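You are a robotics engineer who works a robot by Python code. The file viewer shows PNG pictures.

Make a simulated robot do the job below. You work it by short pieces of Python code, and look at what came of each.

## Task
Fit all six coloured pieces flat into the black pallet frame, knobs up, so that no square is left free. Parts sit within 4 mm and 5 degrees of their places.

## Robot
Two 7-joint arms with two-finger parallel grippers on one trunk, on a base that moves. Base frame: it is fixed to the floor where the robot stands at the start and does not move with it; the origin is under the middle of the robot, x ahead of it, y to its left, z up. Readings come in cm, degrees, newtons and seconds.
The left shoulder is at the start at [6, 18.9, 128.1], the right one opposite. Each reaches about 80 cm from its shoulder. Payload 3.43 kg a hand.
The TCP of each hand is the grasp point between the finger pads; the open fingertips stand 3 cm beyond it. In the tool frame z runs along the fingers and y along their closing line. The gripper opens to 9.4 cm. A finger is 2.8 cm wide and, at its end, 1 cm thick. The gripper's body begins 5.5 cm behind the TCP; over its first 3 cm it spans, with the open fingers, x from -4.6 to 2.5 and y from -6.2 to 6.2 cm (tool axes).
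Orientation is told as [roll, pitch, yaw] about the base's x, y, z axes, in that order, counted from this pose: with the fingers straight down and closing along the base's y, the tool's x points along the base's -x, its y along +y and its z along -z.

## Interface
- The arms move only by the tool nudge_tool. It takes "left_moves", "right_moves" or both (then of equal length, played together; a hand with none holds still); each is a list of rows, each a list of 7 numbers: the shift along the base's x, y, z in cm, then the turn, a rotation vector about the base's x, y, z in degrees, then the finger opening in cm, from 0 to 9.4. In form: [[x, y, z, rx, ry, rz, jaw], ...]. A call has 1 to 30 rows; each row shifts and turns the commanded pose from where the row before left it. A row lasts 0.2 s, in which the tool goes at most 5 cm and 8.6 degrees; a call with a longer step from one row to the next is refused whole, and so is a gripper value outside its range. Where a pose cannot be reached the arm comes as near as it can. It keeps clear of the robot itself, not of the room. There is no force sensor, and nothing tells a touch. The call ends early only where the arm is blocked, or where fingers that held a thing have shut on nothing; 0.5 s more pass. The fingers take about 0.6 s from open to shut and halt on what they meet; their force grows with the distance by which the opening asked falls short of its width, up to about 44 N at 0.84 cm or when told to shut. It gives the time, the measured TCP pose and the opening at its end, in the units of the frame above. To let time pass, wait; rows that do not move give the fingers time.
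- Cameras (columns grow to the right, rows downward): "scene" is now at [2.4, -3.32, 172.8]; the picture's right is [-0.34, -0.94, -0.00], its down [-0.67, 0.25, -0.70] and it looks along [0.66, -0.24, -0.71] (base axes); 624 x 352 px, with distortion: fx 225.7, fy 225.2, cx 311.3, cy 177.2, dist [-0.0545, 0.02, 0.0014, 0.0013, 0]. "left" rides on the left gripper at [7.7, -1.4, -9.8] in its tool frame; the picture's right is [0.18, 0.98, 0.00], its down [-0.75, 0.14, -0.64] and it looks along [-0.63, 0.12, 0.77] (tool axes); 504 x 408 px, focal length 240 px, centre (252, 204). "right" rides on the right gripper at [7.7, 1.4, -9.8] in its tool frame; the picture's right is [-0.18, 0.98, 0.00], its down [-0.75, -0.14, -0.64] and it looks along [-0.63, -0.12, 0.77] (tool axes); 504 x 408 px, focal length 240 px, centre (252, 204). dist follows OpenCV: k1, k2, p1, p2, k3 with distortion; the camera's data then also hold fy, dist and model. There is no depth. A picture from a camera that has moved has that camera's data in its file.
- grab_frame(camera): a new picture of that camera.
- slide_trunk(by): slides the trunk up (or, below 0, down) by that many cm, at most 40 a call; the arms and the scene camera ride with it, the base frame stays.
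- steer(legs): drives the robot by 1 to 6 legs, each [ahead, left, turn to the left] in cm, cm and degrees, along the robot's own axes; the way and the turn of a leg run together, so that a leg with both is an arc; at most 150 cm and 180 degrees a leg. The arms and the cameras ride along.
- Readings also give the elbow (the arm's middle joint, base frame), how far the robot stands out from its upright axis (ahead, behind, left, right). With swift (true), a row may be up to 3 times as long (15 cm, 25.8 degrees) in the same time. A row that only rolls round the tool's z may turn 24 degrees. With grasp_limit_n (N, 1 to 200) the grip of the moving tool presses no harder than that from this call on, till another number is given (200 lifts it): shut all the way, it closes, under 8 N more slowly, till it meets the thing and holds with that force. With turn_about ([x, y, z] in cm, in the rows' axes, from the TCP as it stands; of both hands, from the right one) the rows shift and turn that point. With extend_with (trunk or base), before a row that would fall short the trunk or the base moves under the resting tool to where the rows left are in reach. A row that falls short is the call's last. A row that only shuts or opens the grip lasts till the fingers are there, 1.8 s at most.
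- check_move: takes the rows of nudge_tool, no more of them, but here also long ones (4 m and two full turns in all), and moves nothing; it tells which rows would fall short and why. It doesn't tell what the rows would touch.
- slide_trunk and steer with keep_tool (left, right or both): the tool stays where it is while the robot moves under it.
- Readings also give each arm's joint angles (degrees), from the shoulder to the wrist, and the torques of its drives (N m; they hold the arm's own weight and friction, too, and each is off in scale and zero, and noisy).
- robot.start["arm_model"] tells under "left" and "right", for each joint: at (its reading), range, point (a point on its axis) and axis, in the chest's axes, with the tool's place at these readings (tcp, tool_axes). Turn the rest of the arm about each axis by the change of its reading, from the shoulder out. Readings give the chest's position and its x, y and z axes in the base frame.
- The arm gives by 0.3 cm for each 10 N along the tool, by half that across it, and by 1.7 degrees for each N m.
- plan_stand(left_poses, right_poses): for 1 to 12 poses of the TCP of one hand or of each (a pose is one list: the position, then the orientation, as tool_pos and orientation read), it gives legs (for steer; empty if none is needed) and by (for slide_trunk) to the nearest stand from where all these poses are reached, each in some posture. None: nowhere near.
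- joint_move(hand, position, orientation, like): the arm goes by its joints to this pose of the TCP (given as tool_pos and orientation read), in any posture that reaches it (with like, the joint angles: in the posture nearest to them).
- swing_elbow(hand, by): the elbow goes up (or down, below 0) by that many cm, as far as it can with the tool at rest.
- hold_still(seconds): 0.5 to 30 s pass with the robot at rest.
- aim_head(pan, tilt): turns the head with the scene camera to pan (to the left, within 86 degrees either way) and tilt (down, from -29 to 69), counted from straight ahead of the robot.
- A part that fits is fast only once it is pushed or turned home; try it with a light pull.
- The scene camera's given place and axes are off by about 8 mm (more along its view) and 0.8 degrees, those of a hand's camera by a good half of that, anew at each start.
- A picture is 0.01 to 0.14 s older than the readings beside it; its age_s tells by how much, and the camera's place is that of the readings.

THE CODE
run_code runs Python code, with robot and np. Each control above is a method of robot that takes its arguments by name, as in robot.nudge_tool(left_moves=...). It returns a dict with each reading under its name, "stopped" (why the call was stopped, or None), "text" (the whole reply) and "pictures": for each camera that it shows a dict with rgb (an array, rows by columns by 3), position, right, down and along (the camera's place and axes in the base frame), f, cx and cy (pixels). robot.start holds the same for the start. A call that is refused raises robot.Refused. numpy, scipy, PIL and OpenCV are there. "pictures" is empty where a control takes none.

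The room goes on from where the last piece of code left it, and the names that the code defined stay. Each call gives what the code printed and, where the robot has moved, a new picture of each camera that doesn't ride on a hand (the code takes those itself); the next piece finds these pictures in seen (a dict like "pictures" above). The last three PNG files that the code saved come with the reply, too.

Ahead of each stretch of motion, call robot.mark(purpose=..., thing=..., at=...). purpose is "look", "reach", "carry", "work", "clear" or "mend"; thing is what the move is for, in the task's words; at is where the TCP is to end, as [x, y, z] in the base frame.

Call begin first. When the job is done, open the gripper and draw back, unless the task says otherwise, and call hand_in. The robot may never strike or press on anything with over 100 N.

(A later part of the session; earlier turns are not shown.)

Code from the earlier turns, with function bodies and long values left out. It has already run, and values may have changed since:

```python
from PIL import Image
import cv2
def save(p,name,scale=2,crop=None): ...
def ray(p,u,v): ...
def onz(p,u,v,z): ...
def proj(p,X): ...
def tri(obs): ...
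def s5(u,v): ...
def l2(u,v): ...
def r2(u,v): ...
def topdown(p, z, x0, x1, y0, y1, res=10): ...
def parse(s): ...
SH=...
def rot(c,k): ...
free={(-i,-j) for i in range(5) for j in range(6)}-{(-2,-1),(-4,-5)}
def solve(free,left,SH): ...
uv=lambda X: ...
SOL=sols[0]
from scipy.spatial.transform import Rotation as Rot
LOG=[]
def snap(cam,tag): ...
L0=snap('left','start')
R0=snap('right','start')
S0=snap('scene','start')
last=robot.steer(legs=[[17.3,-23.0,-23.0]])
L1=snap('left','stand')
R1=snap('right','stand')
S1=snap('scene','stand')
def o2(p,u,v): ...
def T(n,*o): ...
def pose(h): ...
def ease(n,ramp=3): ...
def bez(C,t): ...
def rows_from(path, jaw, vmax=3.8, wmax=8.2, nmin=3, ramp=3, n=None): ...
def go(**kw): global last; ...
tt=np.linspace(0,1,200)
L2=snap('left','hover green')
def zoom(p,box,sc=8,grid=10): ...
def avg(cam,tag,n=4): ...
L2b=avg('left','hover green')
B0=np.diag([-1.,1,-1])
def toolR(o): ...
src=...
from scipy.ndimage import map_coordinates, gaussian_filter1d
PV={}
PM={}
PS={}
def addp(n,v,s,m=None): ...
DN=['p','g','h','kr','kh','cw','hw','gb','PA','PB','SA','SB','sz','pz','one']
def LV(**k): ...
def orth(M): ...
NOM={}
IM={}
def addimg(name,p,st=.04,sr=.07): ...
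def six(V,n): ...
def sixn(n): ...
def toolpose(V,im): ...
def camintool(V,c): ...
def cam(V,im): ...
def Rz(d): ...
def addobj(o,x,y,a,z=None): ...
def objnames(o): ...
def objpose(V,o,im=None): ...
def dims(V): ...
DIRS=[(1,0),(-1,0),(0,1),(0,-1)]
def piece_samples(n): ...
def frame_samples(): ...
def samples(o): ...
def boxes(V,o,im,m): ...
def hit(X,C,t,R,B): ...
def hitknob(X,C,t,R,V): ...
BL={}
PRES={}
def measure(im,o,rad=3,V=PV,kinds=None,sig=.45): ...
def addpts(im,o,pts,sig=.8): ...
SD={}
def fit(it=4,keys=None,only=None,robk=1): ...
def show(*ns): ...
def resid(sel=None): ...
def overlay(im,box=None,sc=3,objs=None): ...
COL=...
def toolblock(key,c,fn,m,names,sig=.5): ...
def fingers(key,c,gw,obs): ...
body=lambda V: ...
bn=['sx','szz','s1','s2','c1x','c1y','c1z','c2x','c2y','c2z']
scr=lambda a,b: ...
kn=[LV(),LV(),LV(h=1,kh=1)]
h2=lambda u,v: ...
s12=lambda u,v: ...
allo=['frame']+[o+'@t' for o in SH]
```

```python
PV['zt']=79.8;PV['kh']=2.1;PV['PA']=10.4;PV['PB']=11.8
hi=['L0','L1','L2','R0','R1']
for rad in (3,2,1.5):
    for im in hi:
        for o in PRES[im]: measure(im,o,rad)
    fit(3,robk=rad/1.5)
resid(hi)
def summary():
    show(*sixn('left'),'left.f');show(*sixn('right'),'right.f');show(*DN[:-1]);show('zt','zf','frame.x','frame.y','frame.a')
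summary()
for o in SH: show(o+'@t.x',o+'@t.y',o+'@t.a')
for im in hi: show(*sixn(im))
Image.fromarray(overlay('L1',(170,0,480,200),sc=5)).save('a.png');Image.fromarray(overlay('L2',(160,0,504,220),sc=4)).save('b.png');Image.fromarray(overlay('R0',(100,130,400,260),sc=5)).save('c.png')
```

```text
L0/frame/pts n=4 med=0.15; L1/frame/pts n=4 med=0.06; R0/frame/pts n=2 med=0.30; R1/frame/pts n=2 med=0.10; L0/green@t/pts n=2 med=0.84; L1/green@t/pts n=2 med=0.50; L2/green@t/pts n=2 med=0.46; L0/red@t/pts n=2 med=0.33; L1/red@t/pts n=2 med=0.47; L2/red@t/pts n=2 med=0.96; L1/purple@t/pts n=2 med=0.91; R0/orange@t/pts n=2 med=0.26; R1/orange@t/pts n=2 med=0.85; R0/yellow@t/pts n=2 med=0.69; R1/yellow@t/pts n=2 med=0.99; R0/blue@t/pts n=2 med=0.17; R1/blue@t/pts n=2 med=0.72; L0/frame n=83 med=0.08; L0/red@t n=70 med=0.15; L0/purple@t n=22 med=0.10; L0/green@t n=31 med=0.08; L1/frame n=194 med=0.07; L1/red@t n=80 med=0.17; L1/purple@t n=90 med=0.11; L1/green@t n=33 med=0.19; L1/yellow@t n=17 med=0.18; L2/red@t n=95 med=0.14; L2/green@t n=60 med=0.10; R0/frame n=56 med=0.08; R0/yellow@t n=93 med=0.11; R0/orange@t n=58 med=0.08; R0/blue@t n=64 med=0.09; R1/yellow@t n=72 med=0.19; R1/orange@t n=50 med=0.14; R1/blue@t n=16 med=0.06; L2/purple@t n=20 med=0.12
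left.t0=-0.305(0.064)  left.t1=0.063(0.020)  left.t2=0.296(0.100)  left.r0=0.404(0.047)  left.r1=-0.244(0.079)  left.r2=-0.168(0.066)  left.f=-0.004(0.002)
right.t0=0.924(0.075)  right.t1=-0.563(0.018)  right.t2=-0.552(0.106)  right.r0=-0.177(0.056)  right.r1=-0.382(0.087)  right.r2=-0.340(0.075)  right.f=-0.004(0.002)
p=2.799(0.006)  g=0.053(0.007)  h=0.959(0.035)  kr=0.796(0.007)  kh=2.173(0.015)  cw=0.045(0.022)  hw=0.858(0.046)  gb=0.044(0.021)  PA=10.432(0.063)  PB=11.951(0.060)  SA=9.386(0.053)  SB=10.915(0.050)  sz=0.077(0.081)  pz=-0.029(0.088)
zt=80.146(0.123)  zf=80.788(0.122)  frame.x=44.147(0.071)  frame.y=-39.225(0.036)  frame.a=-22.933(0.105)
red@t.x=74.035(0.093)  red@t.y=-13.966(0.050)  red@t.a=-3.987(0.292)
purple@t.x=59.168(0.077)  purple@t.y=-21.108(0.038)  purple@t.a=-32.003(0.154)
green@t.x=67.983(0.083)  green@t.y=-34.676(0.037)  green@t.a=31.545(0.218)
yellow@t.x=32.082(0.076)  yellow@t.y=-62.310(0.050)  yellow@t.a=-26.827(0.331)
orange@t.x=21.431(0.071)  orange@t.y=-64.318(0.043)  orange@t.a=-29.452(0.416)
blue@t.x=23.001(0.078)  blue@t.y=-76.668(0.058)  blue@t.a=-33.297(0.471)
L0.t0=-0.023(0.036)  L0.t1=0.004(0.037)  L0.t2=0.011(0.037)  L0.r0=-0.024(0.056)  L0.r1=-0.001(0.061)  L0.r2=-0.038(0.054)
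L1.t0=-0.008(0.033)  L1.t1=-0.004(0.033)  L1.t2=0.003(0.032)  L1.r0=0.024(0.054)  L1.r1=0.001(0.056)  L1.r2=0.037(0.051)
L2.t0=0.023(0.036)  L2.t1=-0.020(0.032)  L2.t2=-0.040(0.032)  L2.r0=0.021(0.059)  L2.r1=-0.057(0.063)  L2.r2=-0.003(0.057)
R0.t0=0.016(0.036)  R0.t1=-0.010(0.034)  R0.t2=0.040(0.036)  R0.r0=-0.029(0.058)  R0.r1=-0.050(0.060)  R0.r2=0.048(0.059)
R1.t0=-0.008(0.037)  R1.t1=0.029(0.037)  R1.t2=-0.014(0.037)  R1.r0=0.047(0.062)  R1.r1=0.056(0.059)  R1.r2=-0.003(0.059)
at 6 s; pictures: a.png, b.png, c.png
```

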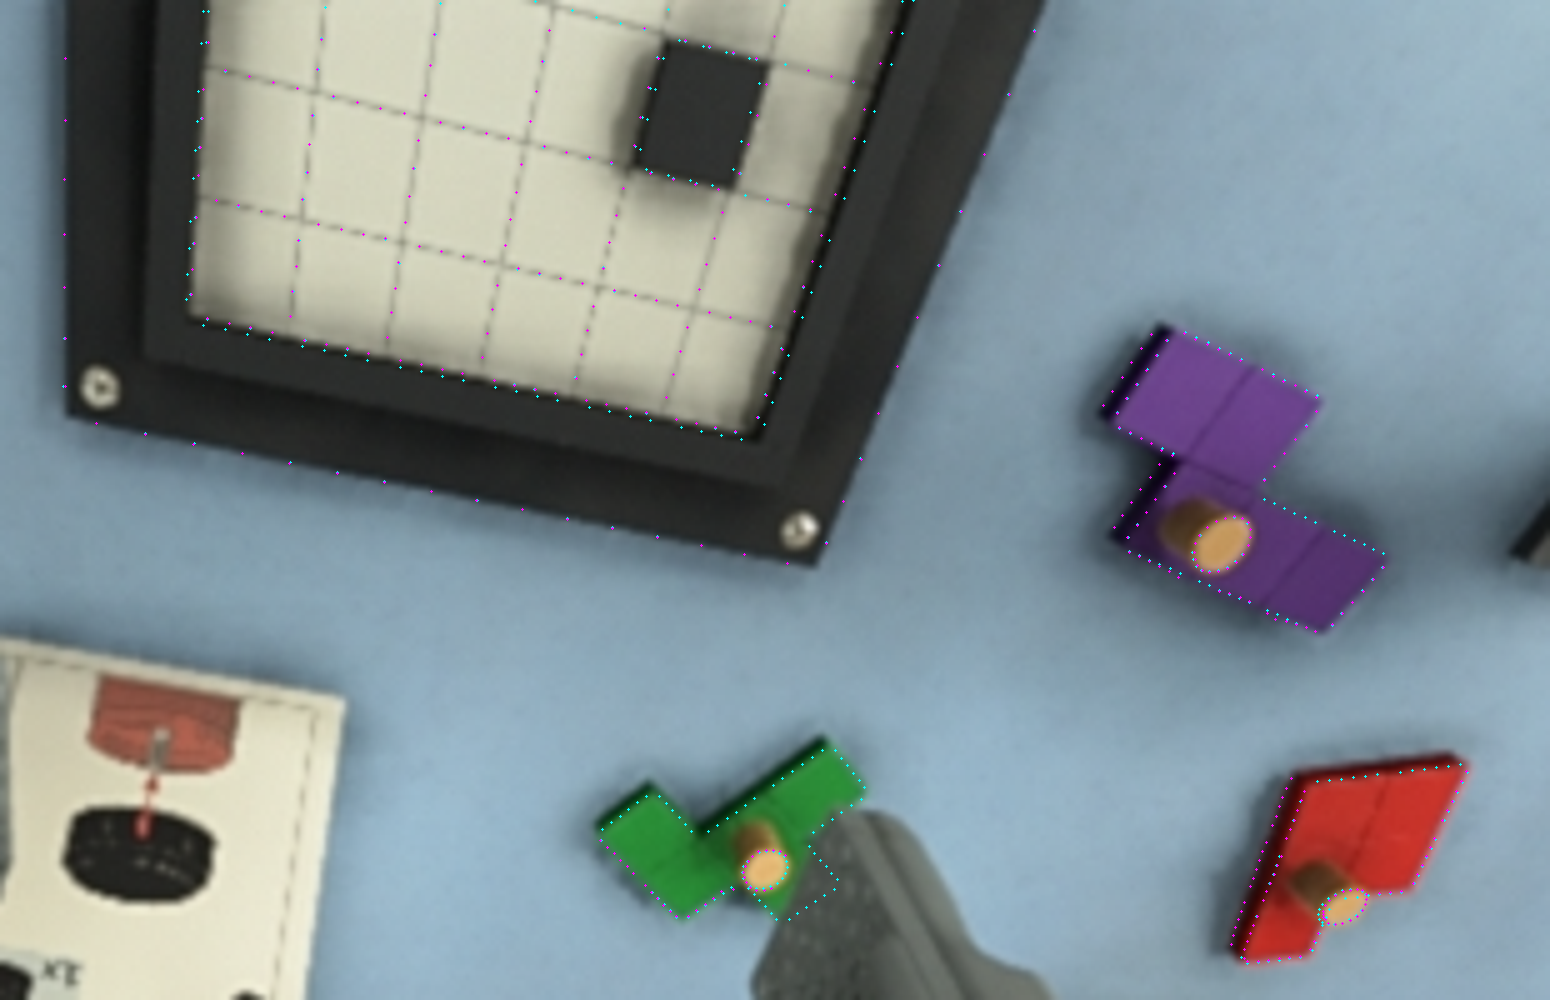

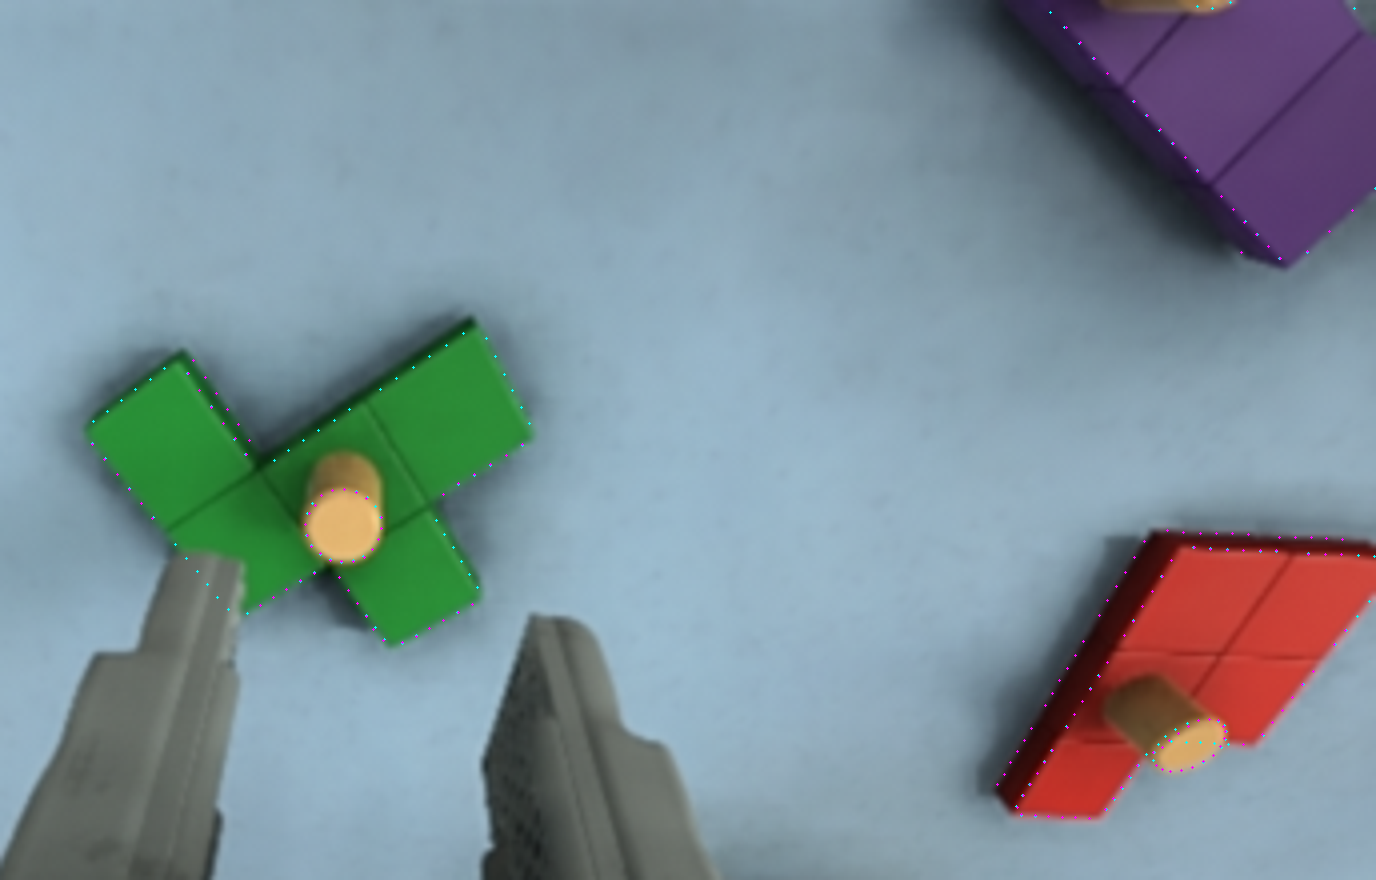

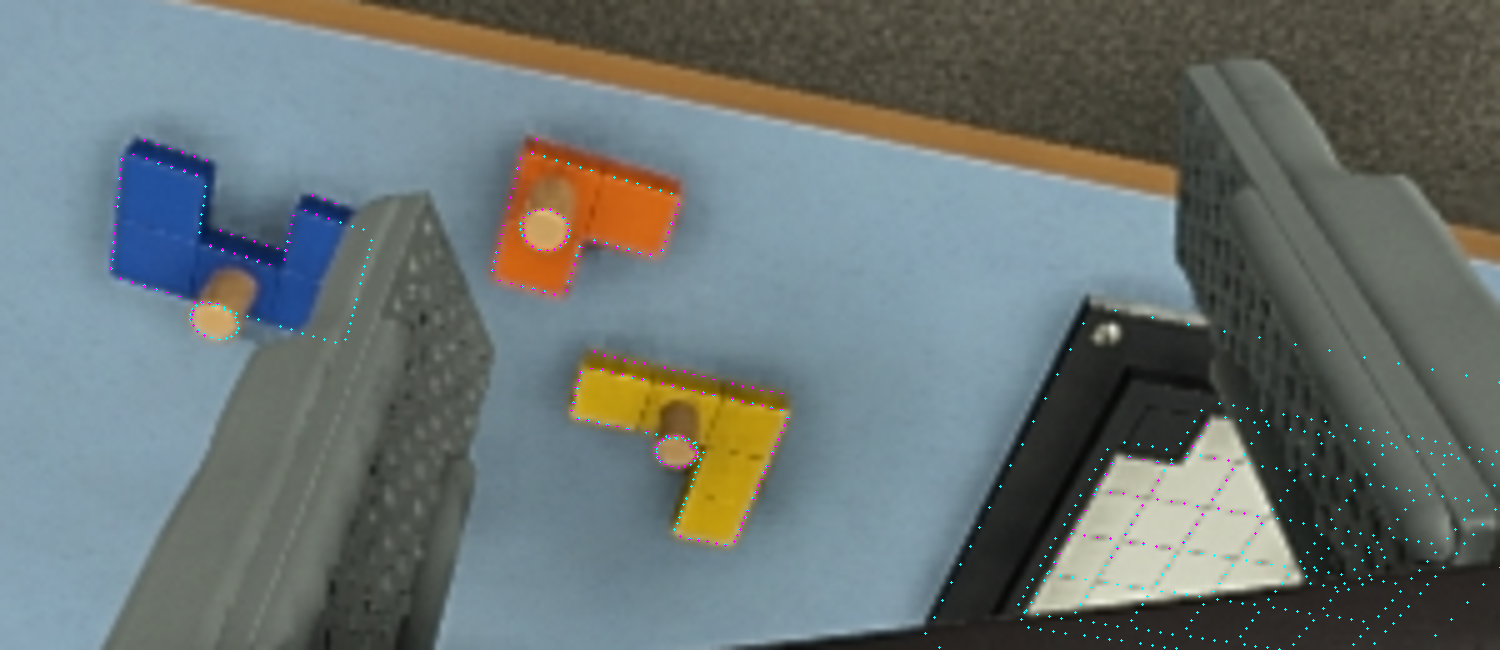

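```python
for k in list(BL):
    if len(k)==3 and '@t' in k[1]: del BL[k]
fit(2)
NOW=list(allo);CUR={'left':'L2','right':'R1'};CNT={'left':2,'right':1}
def look(h,rads=(4,2,1.5),full=True,n=3):
    p=snap(h,'');a=[np.asarray(p['rgb'],float)]
    for _ in range(n-1): a.append(np.asarray(robot.grab_frame(camera=h)['pictures'][h]['rgb'],float))
    p['rgb']=np.mean(a,0);CNT[h]+=1;im=h[0].upper()+str(CNT[h]);addimg(im,p);CUR[h]=im
    PRES[im]=[o for o in NOW if '@h' not in o or HELD.get(h)==o]
    refit(im,rads);return im
def refit(im,rads=(4,2,1.5)):
    for rad in rads:
        for o in PRES[im]: measure(im,o,rad)
        fit(2,robk=rad/1.5)
    resid([im])
HELD={}
def est(h):
    t,R=toolpose(PV,CUR[h]);return t,Rot.from_matrix(R@B0).as_euler('xyz',degrees=True)
def tiltfix(h):
    t,R=toolpose(PV,CUR[h]);return np.degrees(np.cross(-R[:,2],[0,0,1]))[:2]
def addtilt(rows,w,k=None):
    k=k or len(rows)
    for r in rows[:k]: r[3]+=float(w[0]/k);r[4]+=float(w[1]/k)
    return rows
def inhand(h,o):
    t,R=toolpose(PV,CUR[h]);R=R@B0;to,Ro=objpose(PV,o,CUR[h])
    M=R.T@Ro;a=np.degrees(np.arctan2(M[1,0],M[0,0]));w=Rot.from_matrix(M@Rz(-a)).as_rotvec(degrees=True)
    return R.T@(to-t),a,w[:2]
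GZ=4.5
def descend(h,n,jaw):
    t,e=est(h);o=n+'@t';tg=np.array([PV[o+'.x'],PV[o+'.y'],PV['zt']+GZ])
    path=bez([[*t,0],[*tg[:2],.6*t[2]+.4*tg[2],0],[*tg[:2],.3*t[2]+.7*tg[2],0],[*tg,0]],tt)
    rows=addtilt(rows_from(path,jaw,vmax=2.4),tiltfix(h),3)
    robot.mark(purpose='reach',thing=n+' piece',at=tg.round(2).tolist());print('target',tg)
    go(**{h+'_moves':rows});look(h);print('est',*est(h));x=inhand(h,o);print('piece in hand',x);return x[0]
def grip(h,n):
    go(**{h+'_moves':[[0,0,0,0,0,0,0.]]},grasp_limit_n=25)
    x,a,w=inhand(h,n+'@t');o=n+'@h';addobj(o,x[0],0,a,x[2]);addp(o+'.z',x[2],.08);addp(o+'.rx',0,.4);addp(o+'.ry',w[1],.7);addp(o+'.y',0,.05)
    NOW.remove(n+'@t');NOW.append(o);HELD[h]=o
    im=look(h,(5,3,1.5));show(*objnames(o));print('est',*est(h));return im
x=descend('left','green',4.0)
Image.fromarray(overlay(CUR['left'],(120,40,400,270),sc=4)).save('a.png')
if abs(x[0])<.3 and abs(x[1])<.3 and -4.8<x[2]<-4.2:
    im=grip('left','green');Image.fromarray(overlay(im,(120,40,400,270),sc=4)).save('b.png')
summary()
```

```text
target [ 67.981 -34.674  84.65 ]
left 6 rows [67.94, -34.75, 84.71] [-0.1, 0.3, -11.9] 3.99 [-6.6, 80.9, 13.8, 51.8, 0.4, 33.7, 17.3] [0.27, -17.35, -7.77, -3.49, 0.16, -0.07, -0.02]
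stopped None t 7.4 chest [12.55, -25.7, 127.99]
L3/red@t n=18 med=0.14
est [ 67.972 -34.752  84.659] [ -0.108   0.264 -11.797]
piece in hand (array([ 0.031,  0.084, -4.539]), np.float64(43.34365468588961), array([ 0.108, -0.264]))
left 1 rows [67.97, -34.76, 84.74] [-0.1, 0.0, -11.9] 0.01 [-6.7, 80.5, 14.1, 52.1, 0.1, 33.2, 17.5] [0.35, -17.4, -7.83, -3.72, 0.16, 0.03, -0.02]
stopped None t 9.1 chest [12.56, -25.7, 127.99]
L4/red@t n=20 med=0.31
green@h.x=0.031(3.000)  green@h.y=0.000(0.050)  green@h.a=43.344(20.000)  green@h.z=-4.539(0.080)  green@h.rx=0.000(0.400)  green@h.ry=-0.264(0.700)
est [ 67.93  -34.765  84.722] [ -0.06   -0.021 -11.922]
left.t0=-0.301(0.063)  left.t1=0.064(0.020)  left.t2=0.296(0.100)  left.r0=0.409(0.046)  left.r1=-0.256(0.074)  left.r2=-0.164(0.066)  left.f=-0.004(0.002)
right.t0=0.926(0.074)  right.t1=-0.563(0.018)  right.t2=-0.551(0.106)  right.r0=-0.178(0.056)  right.r1=-0.392(0.083)  right.r2=-0.339(0.074)  right.f=-0.004(0.002)
p=2.800(0.006)  g=0.054(0.007)  h=1.046(0.026)  kr=0.796(0.007)  kh=2.176(0.015)  cw=0.045(0.022)  hw=0.859(0.046)  gb=0.044(0.021)  PA=10.434(0.063)  PB=11.950(0.060)  SA=9.387(0.053)  SB=10.915(0.050)  sz=0.077(0.081)  pz=-0.029(0.088)
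zt=80.064(0.115)  zf=80.789(0.117)  frame.x=44.158(0.067)  frame.y=-39.229(0.034)  frame.a=-22.942(0.105)
at 9 s; pictures: scene, a.png, b.png
```

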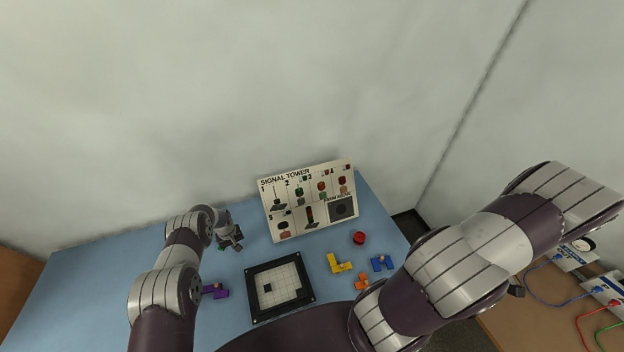

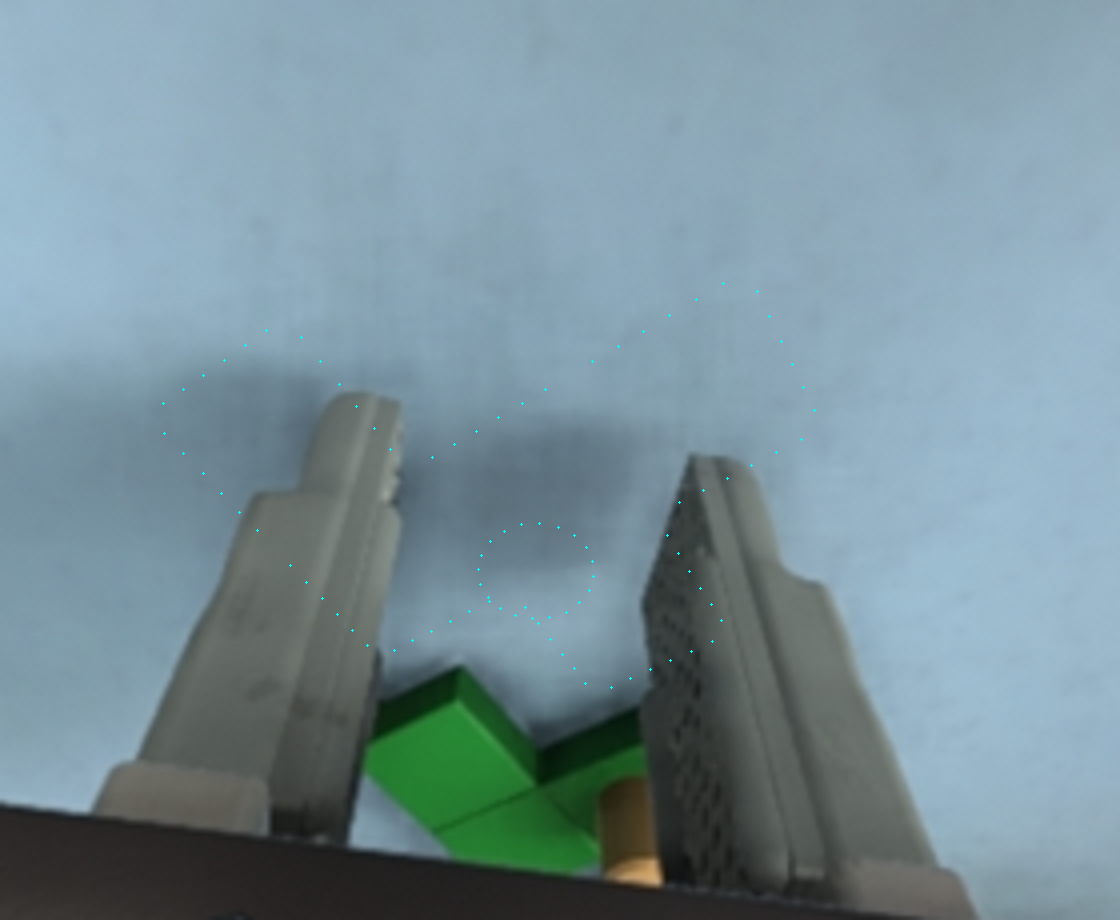

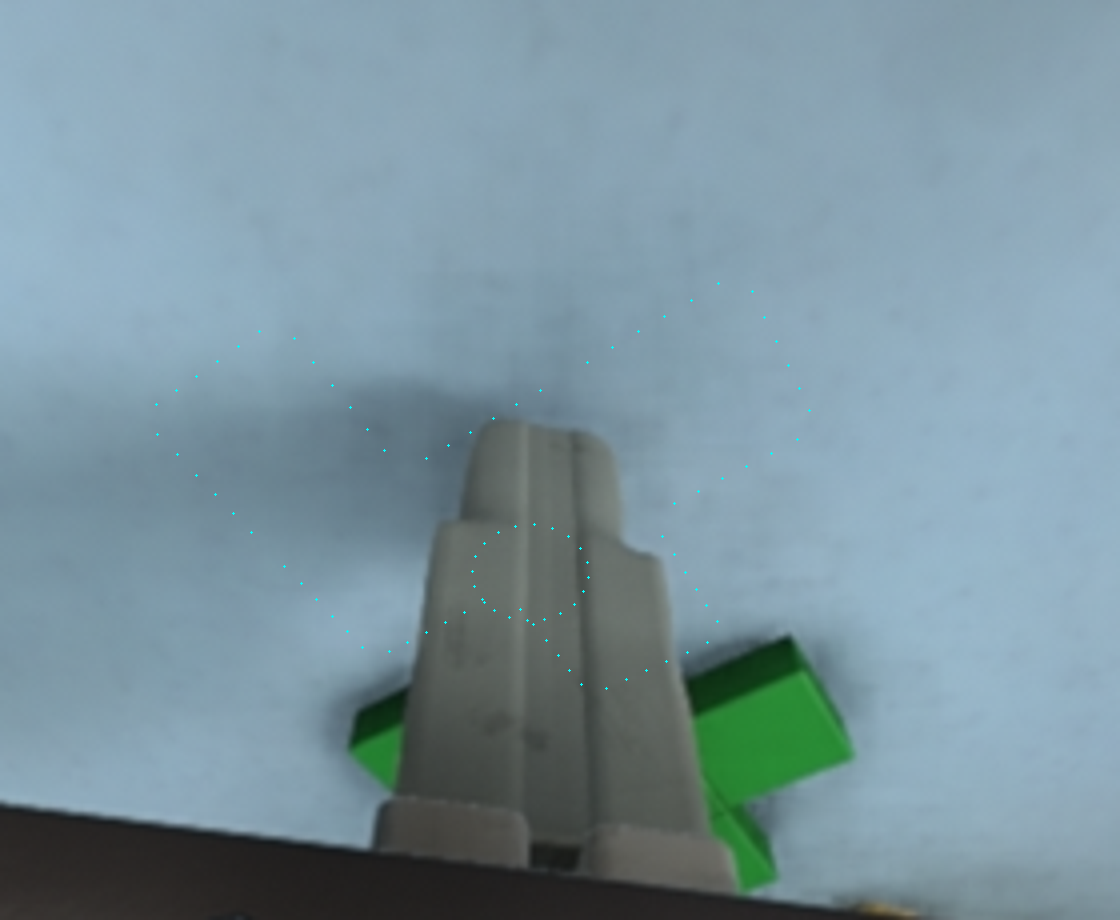

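```python
NOW.remove('green@h');HELD.clear()
for n in objnames('green@h'):
    for D in (PV,PM,PS): D.pop(n)
q3=cam(PV,'L3');q4=cam(PV,'L4');z=PV['zt']+PV['h']
c4=lambda u,v:(120+(u+.5)/4-.5,40+(v+.5)/4-.5)
pts=[('L3',(456,703),(-1.5,-.5,1,-1)),('L3',(537,787),(-.5,-.5,1,-1)),('L4',(799,668),(-.5,1.5,1,-1)),('L4',(855,757),(.5,1.5,-1,-1)),('L4',(349,749),(-1.5,-1.5,1,1))]
for im,u,_ in pts: print(onz(cam(PV,im),*c4(*u),z))
addobj('green@t2',76,-33,35);NOW.append('green@t2')
for im in ('L3','L4'):
    PRES[im]=list(NOW)
    addpts(im,'green@t2',[([LV(p=c[0],g=c[2]),LV(p=c[1],g=c[3]),LV(h=1)],c4(*u)) for i,u,c in pts if i==im])
fit(5,only=objnames('green@t2')[:3],robk=30)
for im in ('L3','L4'): del BL[(im,'green@t2','pts')];refit(im,(2,1.5))
show(*objnames('green@t2'))
S2=snap('scene','');addimg('S2',S2);PRES['S2']=list(NOW)
Image.fromarray(np.hstack([topdown(cam(PV,'S1'),81,10,95,-90,0,8),topdown(cam(PV,'S2'),81,10,95,-90,0,8)])).save('a.png')
Image.fromarray(overlay('L3',(0,0,504,300),sc=3)).save('b.png')
Image.fromarray(overlay('L4',(0,0,504,300),sc=3)).save('c.png')
# bin and sign corners
print('bin top corner',tri([o2(cam(PV,'L2'),782,502),o2(cam(PV,'L1'),822,443)]))
print('bin',[onz(cam(PV,'S0'),*s5(u,v)[1:],83) for u,v in ((470,262),(583,265),(594,175),(489,170))])
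print('sign foot',[onz(cam(PV,'L2'),*h2(u,v),80.2) for u,v in ((112,22),(148,398))])
print('sign top',tri([(cam(PV,'S0'),*s5(866,70)[1:]),(cam(PV,'S2'),256.5,178.5)]))
```

```text
[ 72.424 -36.209  81.11 ]
[ 74.718 -34.738  81.11 ]
[ 71.692 -30.027  81.11 ]
[ 74.    -28.569  81.11 ]
[ 73.669 -38.412  81.11 ]
L3/red@t n=20 med=0.19; L3/green@t2 n=35 med=0.08
L4/red@t n=20 med=0.30; L4/green@t2 n=5 med=0.01
green@t2.x=75.063(0.081)  green@t2.y=-32.732(0.045)  green@t2.a=32.121(0.414)  zt=80.064(0.114)
bin top corner (array([ 85.091, -16.153,  82.346]), [np.float64(0.07596494677428567), np.float64(0.07596494677430195)])
bin [array([ 84.009, -16.186,  83.   ]), array([ 79.421, -27.45 ,  83.   ]), array([ 92.282, -33.207,  83.   ]), array([ 97.307, -22.026,  83.   ])]
sign foot [array([ 59.93 , -48.239,  80.2  ]), array([ 77.355, -55.73 ,  80.2  ])]
sign top (array([ 75.172, -55.206, 105.092]), [np.float64(0.1555904100985883), np.float64(0.15559041009856278)])
at 9 s; pictures: a.png, b.png, c.png
```

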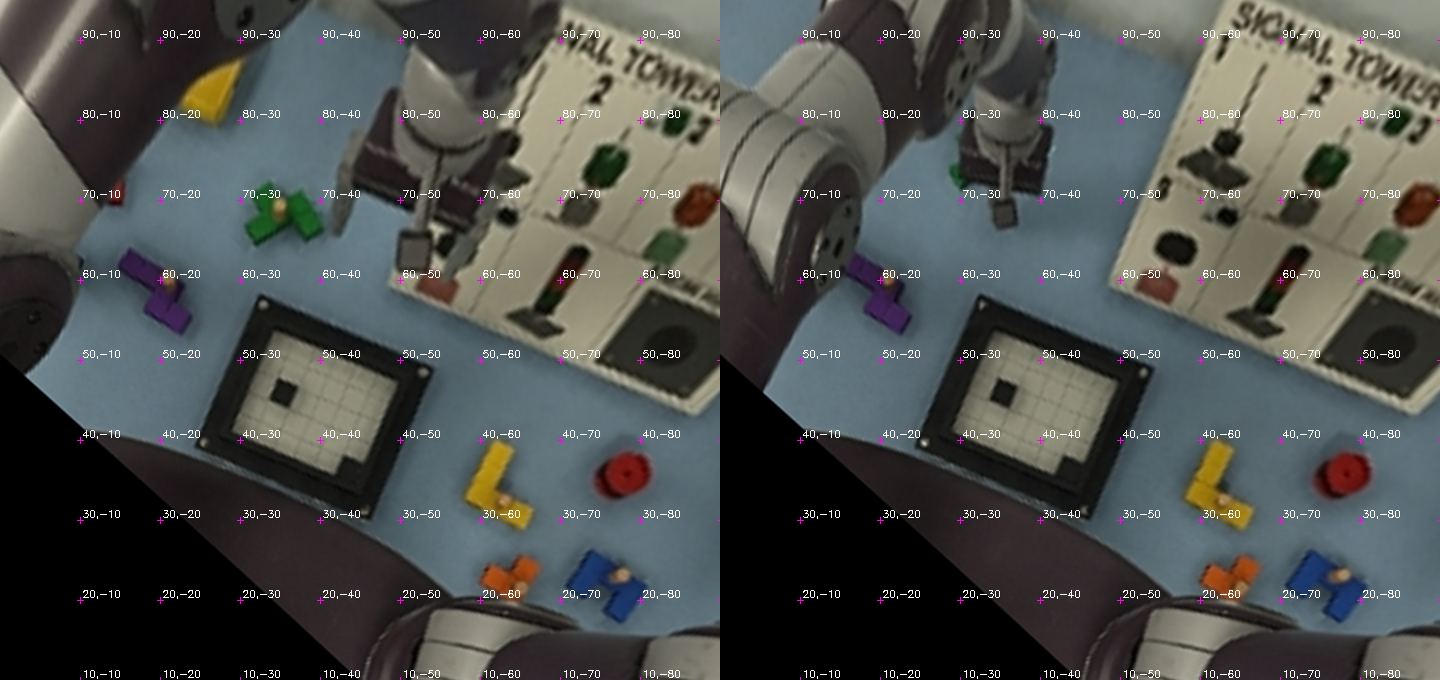

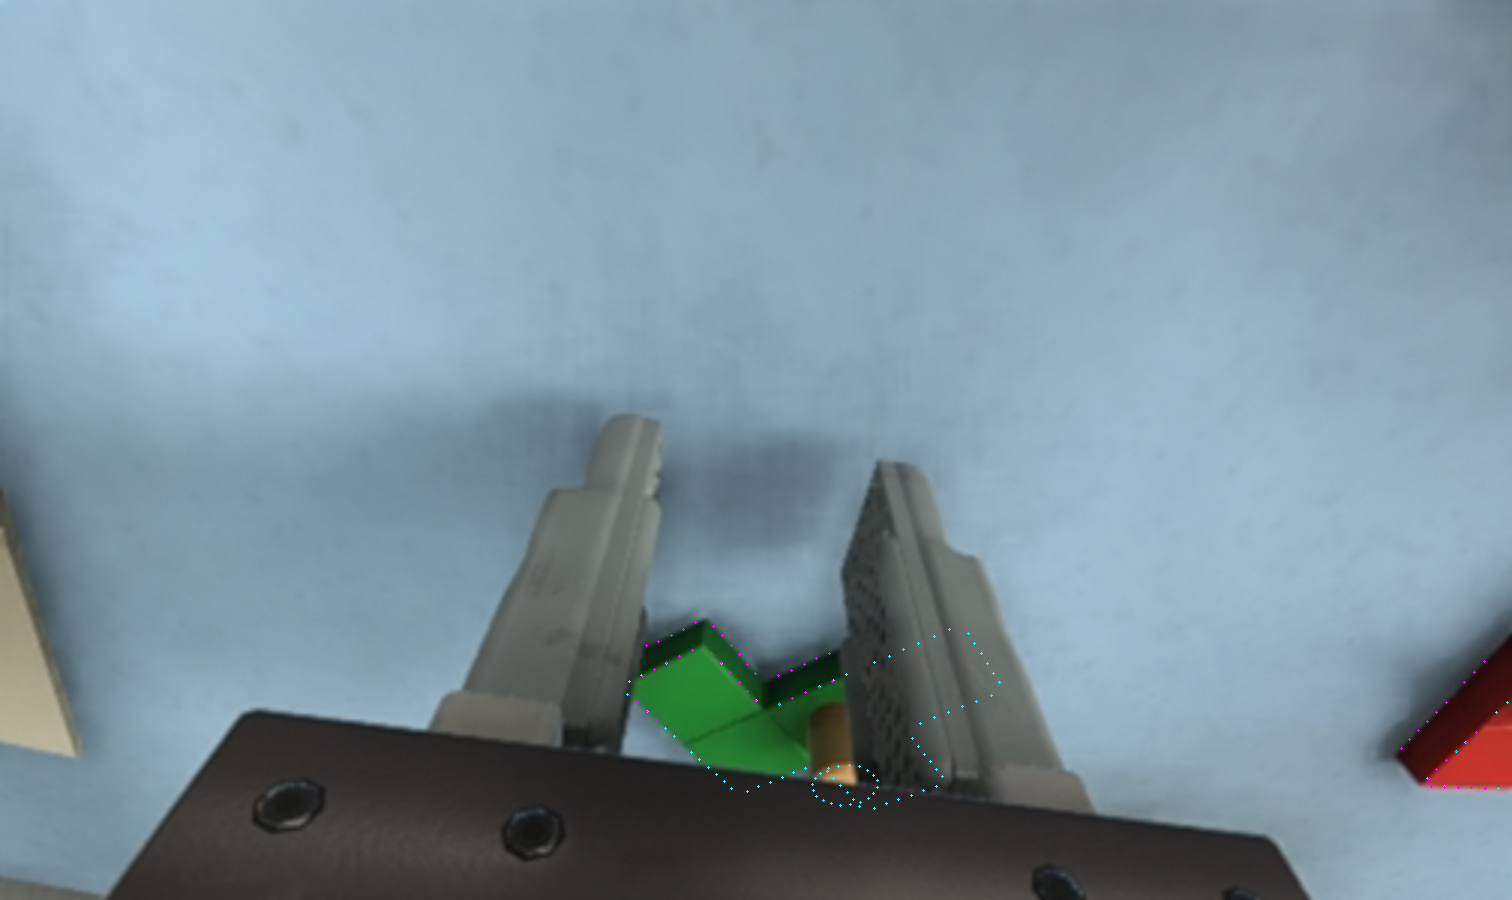

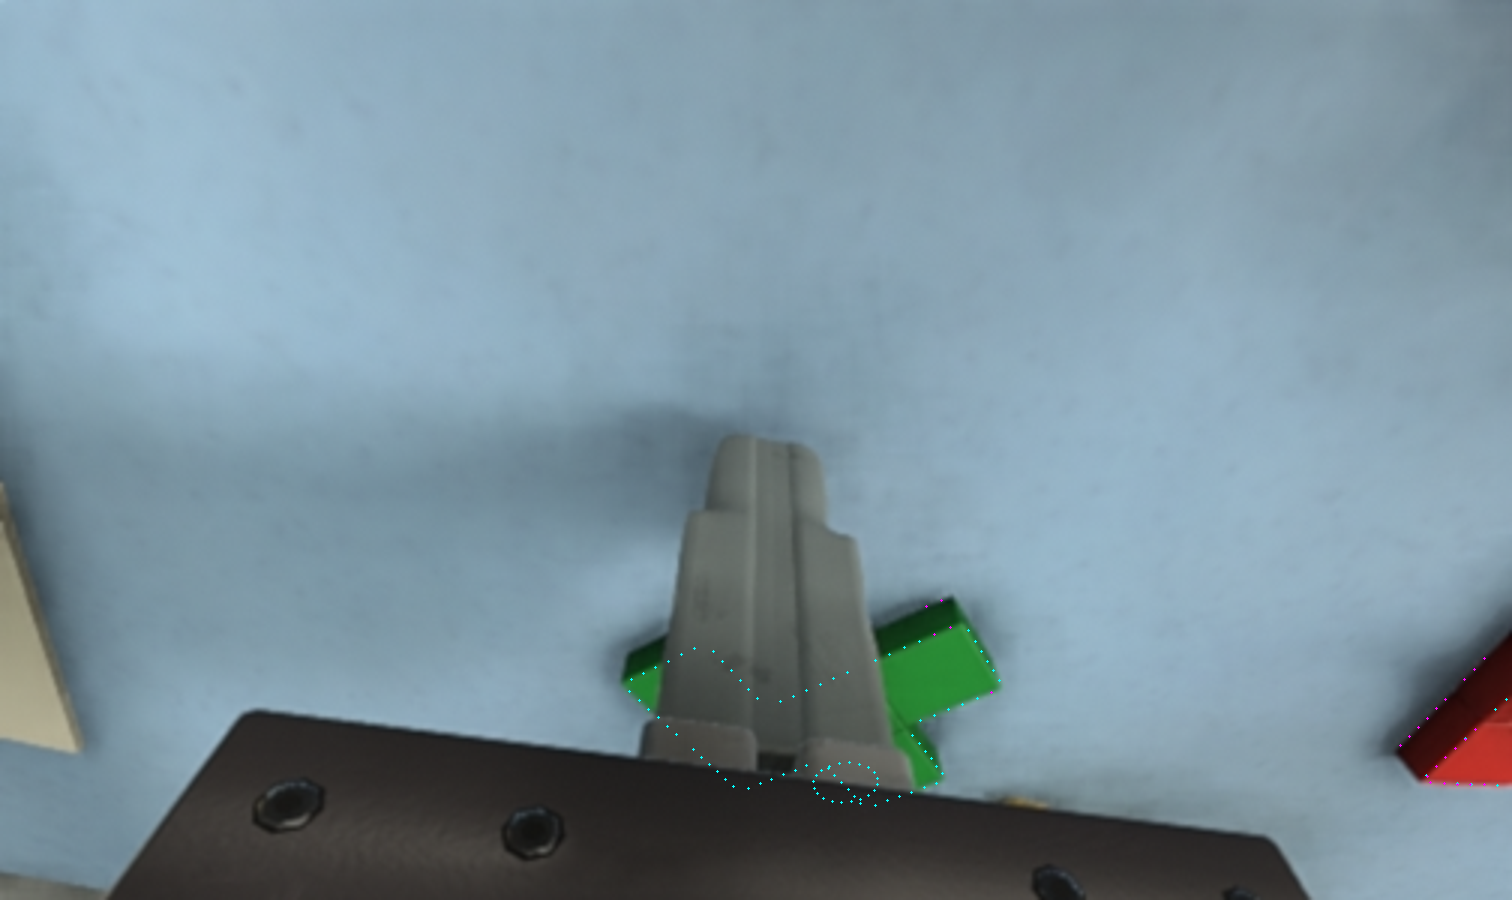

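```python
tc,Rc=camintool(PV,'left')
for u,v in [(822,465),(828,525),(858,545),(866,600),(880,650),(892,738),(905,745),(912,785),(718,445),(706,508),(688,515),(675,590),(657,718),(645,730)]:
    d=Rc@np.array([((u+.5)/3-252)/239.5,((v+.5)/3-204)/239.5,1]);print((tc+d*(1.35-tc[0])/d[0]).round(2),end=' ')
print()
t,e=est('left');tg=np.array([PV['green@t2.x'],PV['green@t2.y'],PV['zt']+4.55])
path=bez([[*t,0],[t[0]+1,t[1]+1.5,t[2]+4,0],[tg[0],tg[1],tg[2]+4,0],[tg[0],tg[1],tg[2]+2,0],[*tg,0]],tt)
rows=rows_from(path,3.6,vmax=2.0)
print(robot.check_move(left_moves=rows)['text'],np.array(rows))
AM=robot.start['arm_model']
def fk(h,q):
    m=AM[h];R=np.eye(3);t=np.zeros(3);pts=[]
    for i in range(7):
        p=np.array(m['point'][i]);Ri=Rot.from_rotvec(np.array(m['axis'][i])*np.radians(q[i]-m['at'][i])).as_matrix()
        pts.append(R@p+t);t=t+R@(p-Ri@p);R=R@Ri
    C=np.array(last['chest axes']).T;c=np.array(last['chest position'])
    return C@(R@np.array(m['tcp'])+t)+c,C@R@np.array(m['tool_axes']).T,np.array(pts)@C.T+c
from scipy.optimize import least_squares
def ik(h,pos,yaw,q0=None):
    q0=np.array(last[h+'_joint angles'] if q0 is None else q0,float);rg=np.array(AM[h]['range'])
    def f(q):
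        t,R,_=fk(h,q);return np.r_[t-pos,Rot.from_matrix(R@toolR([0,0,yaw]).T).as_rotvec(degrees=True)*.3,(q-q0)*1e-3]
    s=least_squares(f,np.clip(q0,rg[:,0]+.1,rg[:,1]-.1),bounds=rg.T);return s.x.round(1),round(np.abs(s.fun[:6]).max(),3)
print(fk('left',last['left_joint angles'])[0])
print(ik('left',tg,-12))
```

```text
[1.35 0.94 2.37] [1.35 0.91 0.37] [ 1.35  1.36 -0.07] [ 1.35  1.34 -1.45] [ 1.35  1.41 -2.48] [ 1.35  1.36 -3.98] [ 1.35  1.5  -4.06] [ 1.35  1.5  -4.62] [ 1.35 -0.99  2.43] [ 1.35 -1.08  0.27] [ 1.35 -1.34 -0.01] [ 1.35 -1.37 -1.88] [ 1.35 -1.35 -4.14] [ 1.35 -1.46 -4.33] 
every row is in reach [[ 0.095  0.121  0.319  0.     0.     0.     3.6  ]
 [ 0.392  0.318  0.796  0.     0.     0.     3.6  ]
 [ 1.013  0.473  1.038  0.     0.     0.     3.6  ]
 [ 1.548  0.45   0.708  0.     0.     0.     3.6  ]
 [ 1.721  0.347  0.13   0.     0.     0.     3.6  ]
 [ 1.599  0.237 -0.652  0.     0.     0.     3.6  ]
 [ 0.688  0.079 -1.27   0.     0.     0.     3.6  ]
 [ 0.073  0.007 -0.881  0.     0.     0.     3.6  ]
 [ 0.001  0.    -0.295  0.     0.     0.     3.6  ]]
[ 68.007 -34.58   84.682]
(array([ -1.4, 103.7,  -4.5,  26.9,  -0. ,  53.9,  12.2]), np.float64(0.001))
at 9 s; pictures: scene
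```

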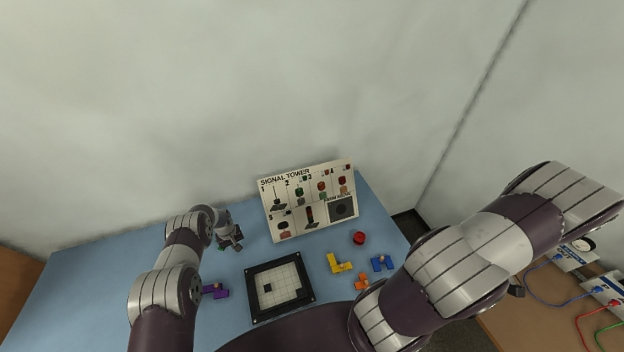

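```python
i0=src.index('def boxes');i1=src.index('def hit(')
exec(src[i0:i1].replace('((w-.15,w+1.15,.3,3.15,1.5),(w-.15,w+1.9,-6,.7,1.6),(w,w+2.3,-7,-3.5,1.9))','((w-.15,w+1.15,.3,3.15,1.5),(w-.15,w+1.52,-6,.3,1.5),(w,w+1.65,-7,-3.8,1.5))').replace('[2.6,6.4,-5.3]','[2.25,6.4,-5.3]').replace('[2.6,50,-6.3]','[2.25,50,-6.3]'))
TO={n:n+'@t' for n in SH};TO['green']='green@t2'
def seen_ok(im,o,nmin=15):
    b=BL.get((im,o))
    return b is not None and len(b['m'])>=nmin and np.median(np.abs(b['f'](PV)))<.4
def ready(h,n):
    im=look(h);x=inhand(h,TO[n]);print('est',*est(h),'piece in hand',x);x=x[0]
    Image.fromarray(overlay(im,(120,40,400,270),sc=4)).save('a.png')
    return seen_ok(im,TO[n]) and abs(x[0])<.35 and abs(x[1])<.35 and -4.85<x[2]<-4.2
def grip(h,n):
    x,a,w=inhand(h,TO[n])
    go(**{h+'_moves':[[0,0,0,0,0,0,0.]]},grasp_limit_n=25)
    o=n+'@h';addobj(o,x[0],0,a,x[2]);addp(o+'.z',x[2],.08);addp(o+'.rx',0,.4);addp(o+'.ry',w[1],.7);addp(o+'.y',0,.05)
    NOW.remove(TO[n]);NOW.append(o);HELD[h]=o
    im=look(h,(5,3,1.5));show(*objnames(o));print('est',*est(h))
    Image.fromarray(overlay(im,(120,40,400,270),sc=4)).save('b.png')
robot.mark(purpose='mend',thing='green piece',at=tg.round(2).tolist())
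go(left_moves=rows)
if ready('left','green'): grip('left','green')
summary()
```

```text
left 9 rows [75.27, -32.73, 84.55] [-0.4, 0.3, -11.9] 3.57 [-0.9, 105.0, -4.6, 24.2, 0.6, 55.5, 11.6] [-0.03, -17.56, -8.79, -4.89, 0.19, 0.03, -0.04]
stopped None t 11.2 chest [12.57, -25.68, 127.99]
L5/green@t2 n=68 med=0.13
est [ 75.216 -32.698  84.604] [ -0.401   0.309 -11.857] piece in hand (array([-0.027, -0.036, -4.6  ]), np.float64(43.52381917381061), array([ 0.401, -0.309]))
left 1 rows [75.23, -32.7, 84.51] [-0.3, 0.3, -11.9] 1.46 [-0.9, 103.9, -3.6, 25.2, 0.5, 54.6, 11.6] [0.65, -17.81, -9.24, -5.02, 0.08, 0.06, -0.01]
stopped None t 12.4 chest [12.57, -25.68, 127.99]
L6/green@h n=70 med=0.13
green@h.x=0.091(0.049)  green@h.y=-0.003(0.016)  green@h.a=42.924(0.200)  green@h.z=-4.627(0.064)  green@h.rx=0.022(0.309)  green@h.ry=-0.451(0.374)
est [ 75.21  -32.659  84.521] [ -0.298   0.228 -11.891]
left.t0=-0.284(0.051)  left.t1=0.060(0.019)  left.t2=0.265(0.067)  left.r0=0.409(0.045)  left.r1=-0.270(0.070)  left.r2=-0.181(0.065)  left.f=-0.003(0.002)
right.t0=0.946(0.060)  right.t1=-0.561(0.018)  right.t2=-0.584(0.071)  right.r0=-0.177(0.056)  right.r1=-0.397(0.081)  right.r2=-0.339(0.074)  right.f=-0.003(0.002)
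p=2.798(0.005)  g=0.051(0.005)  h=1.056(0.019)  kr=0.797(0.005)  kh=2.162(0.012)  cw=0.052(0.021)  hw=0.860(0.046)  gb=0.043(0.021)  PA=10.438(0.063)  PB=11.955(0.060)  SA=9.392(0.053)  SB=10.918(0.050)  sz=0.077(0.081)  pz=-0.028(0.088)
zt=80.047(0.073)  zf=80.782(0.081)  frame.x=44.176(0.055)  frame.y=-39.224(0.034)  frame.a=-22.924(0.104)
at 12 s; pictures: scene, a.png, b.png
```

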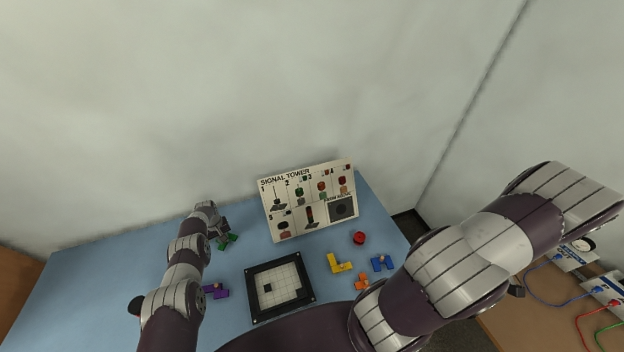

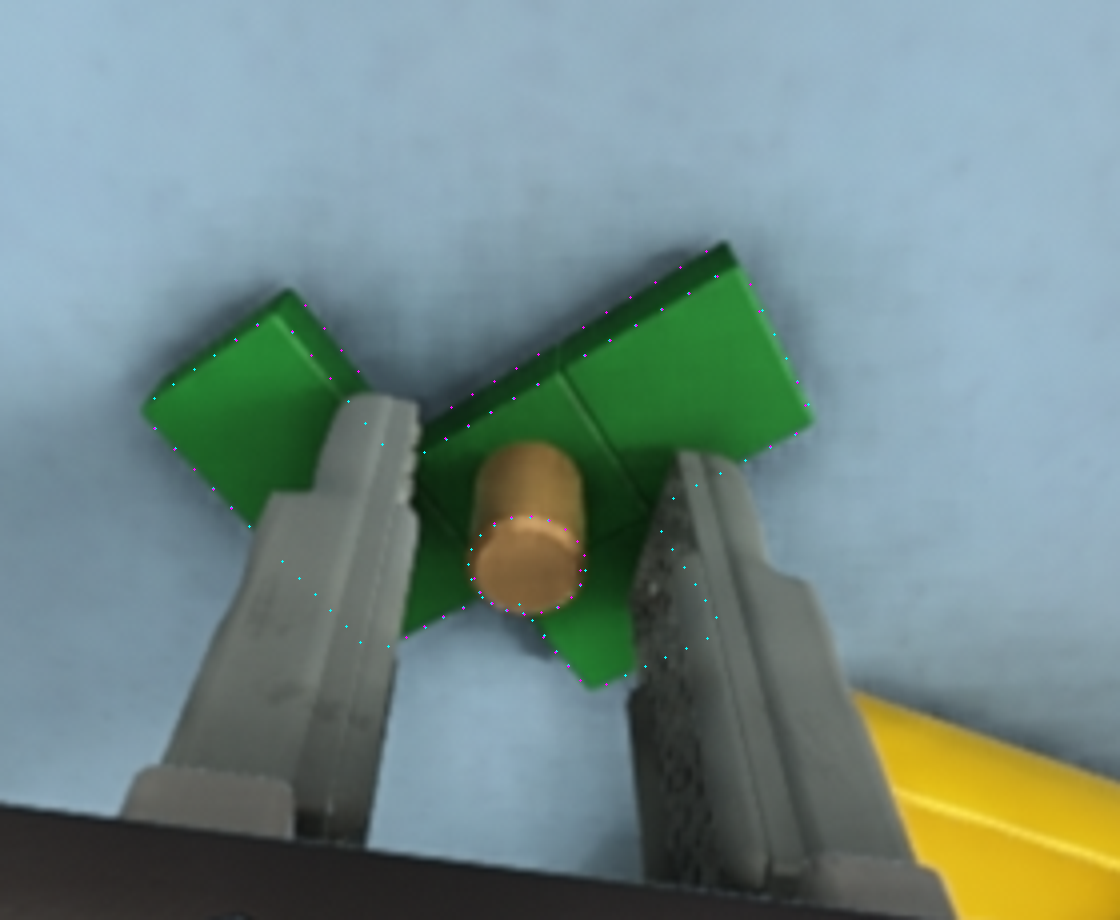

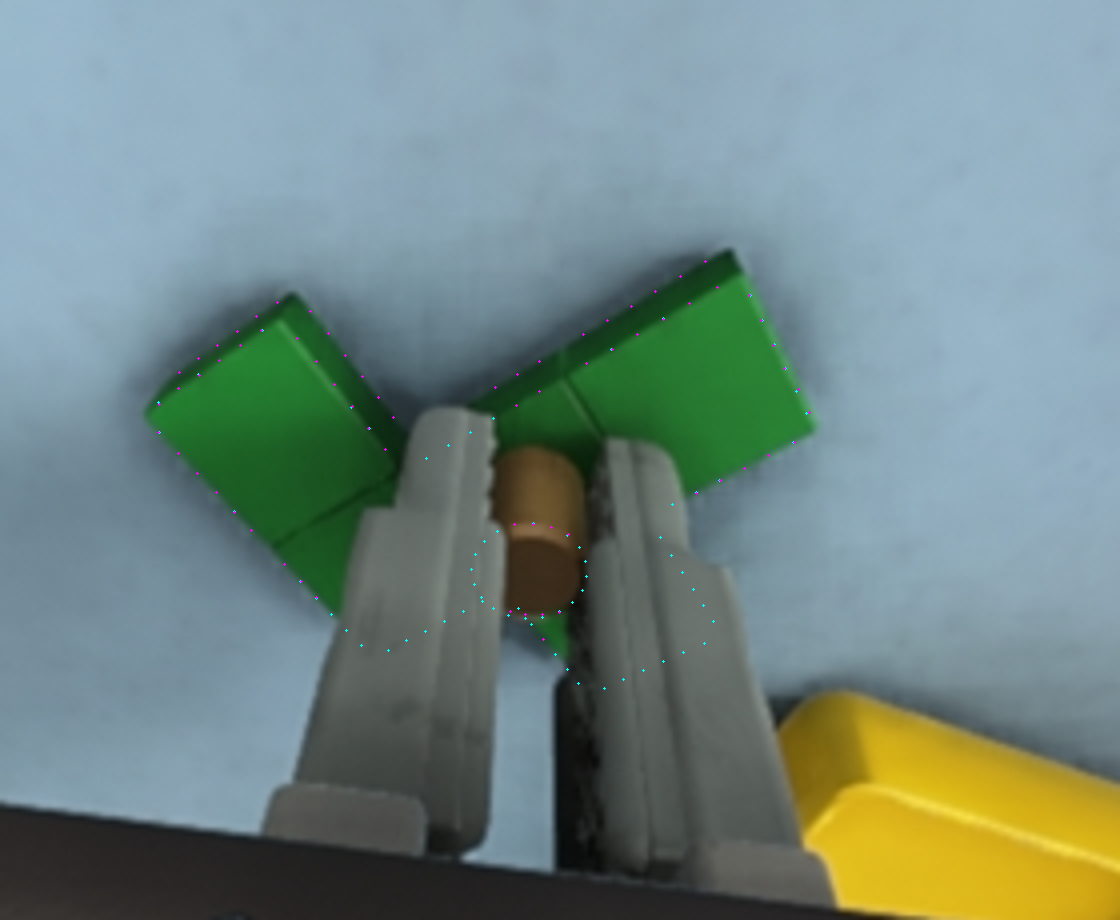

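```python
def resting(im,o,zn='zt'):
    def f(V):
        t,R=objpose(V,o,im);return np.array([(t[2]-V[zn])/.02,np.degrees(R[0,2])/.3,np.degrees(R[1,2])/.3])
    BL[(im,o,'rest')]=dict(f=f,sg=1.,names=objnames(o)+sixn(im)+[zn],rob=20)
resting('L6','green@h');fit(3);show(*objnames('green@h'),'zt','zf')
def slot(n,off=(0,0)):
    k,o,_=SOL[n];t,R=objpose(PV,'frame')
    return t+R@np.array([(o[0]+2)*PV['p']+off[0],(o[1]+2.5)*PV['p']+off[1],0]),PV['frame.a']+90*k
def wrap(a,c=0): return (a-c+180)%360-180+c
def err(h,n,off=(0,0)):
    t,R=objpose(PV,HELD[h],CUR[h]);s,a=slot(n,off)
    return s-t,wrap(a-np.degrees(np.arctan2(R[1,0],R[0,0]))),np.degrees(np.cross(R[:,2],[0,0,1]))[:2]
def goal(h,n,dz,near=0,off=(0,0),tilt=True):
    t,e=est(h);tp,R=objpose(PV,HELD[h],CUR[h]);d,da,w=err(h,n,off);da=wrap(da,near)
    if not tilt: w=w*0
    Q=Rz(da)@Rot.from_rotvec([*w,0],degrees=True).as_matrix()
    return tp+d+[0,0,dz]+Q@(t-tp),da,w
def carry(h,n,near,via=None,up=6,dz=1.7,other=None):
    t,e=est(h);g,da,w=goal(h,n,dz,near)
    C=[[*t,0],[t[0],t[1],t[2]+up*.6,0],[t[0],t[1],t[2]+up,0]]+([[*via,t[2]+up,da/2]] if via else [])+[[g[0],g[1],g[2]+up*.8,da],[g[0],g[1],g[2]+2.5,da],[*g,da]]
    rows=addtilt(rows_from(bez(C,tt),0.,vmax=3.6),w,2)
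    c=robot.check_move(**{h+'_moves':rows})['text'];print(c,'goal',g,e[2]+da)
    if 'every row' not in c: return
    robot.mark(purpose='carry',thing=n+' piece',at=(g-[0,0,dz]).round(2).tolist())
    go(**{h+'_moves':rows});check(h,n)
def check(h,n,name='a.png'):
    im=look(h);print('est',*est(h));print('err',*err(h,n));show(*objnames(HELD[h]))
    Image.fromarray(overlay(im,(60,0,440,280),sc=4)).save(name)
t,e=est('left');g,da,w=goal('left','green',1.7,35)
C=[[*t,0],[t[0]-.3,t[1]+.1,t[2]+3.5,0],[t[0]-3,t[1]+.5,t[2]+6,0],[55,-34,t[2]+6,da/2],[g[0],g[1],g[2]+4.5,da],[g[0],g[1],g[2]+2.5,da],[*g,da]]
rows=rows_from(bez(C,tt),0.,vmax=3.6)
c=robot.check_move(left_moves=rows)['text'];print(c,g,e[2]+da,w)
if 'every row' in c:
    robot.mark(purpose='carry',thing='green piece',at=(g-[0,0,1.7]).round(2).tolist())
    go(left_moves=rows);check('left','green');summary()
```

```text
green@h.x=0.076(0.048)  green@h.y=0.005(0.015)  green@h.a=43.075(0.179)  green@h.z=-4.609(0.064)  green@h.rx=0.217(0.215)  green@h.ry=-0.323(0.237)  zt=79.984(0.069)  zf=80.723(0.078)
every row is in reach [ 45.089 -44.19   87.032] 24.011071879926092 [0.093 0.072]
left 14 rows [44.93, -44.23, 86.97] [-0.2, 0.1, 23.9] 1.47 [-36.9, 58.2, 31.4, 77.5, 0.4, 12.7, 83.2] [0.11, -14.69, -6.22, -1.93, 0.13, -0.12, -0.03]
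stopped None t 15.6 chest [12.46, -25.76, 127.98]
L7/frame n=179 med=0.17; L7/green@h n=51 med=0.31
est [ 44.899 -44.269  86.998] [-0.213  0.033 23.847]
err [ 0.178  0.089 -1.682] 0.11708066079103219 [0.053 0.309]
green@h.x=0.039(0.041)  green@h.y=0.009(0.014)  green@h.a=43.112(0.151)  green@h.z=-4.582(0.061)  green@h.rx=0.040(0.200)  green@h.ry=-0.295(0.223)
left.t0=-0.287(0.045)  left.t1=0.062(0.018)  left.t2=0.279(0.063)  left.r0=0.411(0.042)  left.r1=-0.227(0.065)  left.r2=-0.165(0.062)  left.f=-0.002(0.002)
right.t0=0.940(0.053)  right.t1=-0.562(0.018)  right.t2=-0.568(0.067)  right.r0=-0.183(0.055)  right.r1=-0.361(0.076)  right.r2=-0.346(0.073)  right.f=-0.003(0.002)
p=2.802(0.005)  g=0.058(0.004)  h=1.069(0.018)  kr=0.795(0.005)  kh=2.154(0.012)  cw=0.025(0.014)  hw=0.847(0.037)  gb=0.034(0.016)  PA=10.462(0.041)  PB=11.956(0.058)  SA=9.392(0.053)  SB=10.920(0.050)  sz=0.075(0.080)  pz=-0.038(0.059)
zt=79.983(0.065)  zf=80.734(0.068)  frame.x=44.170(0.045)  frame.y=-39.210(0.028)  frame.a=-22.922(0.085)
at 16 s; pictures: scene, a.png
```

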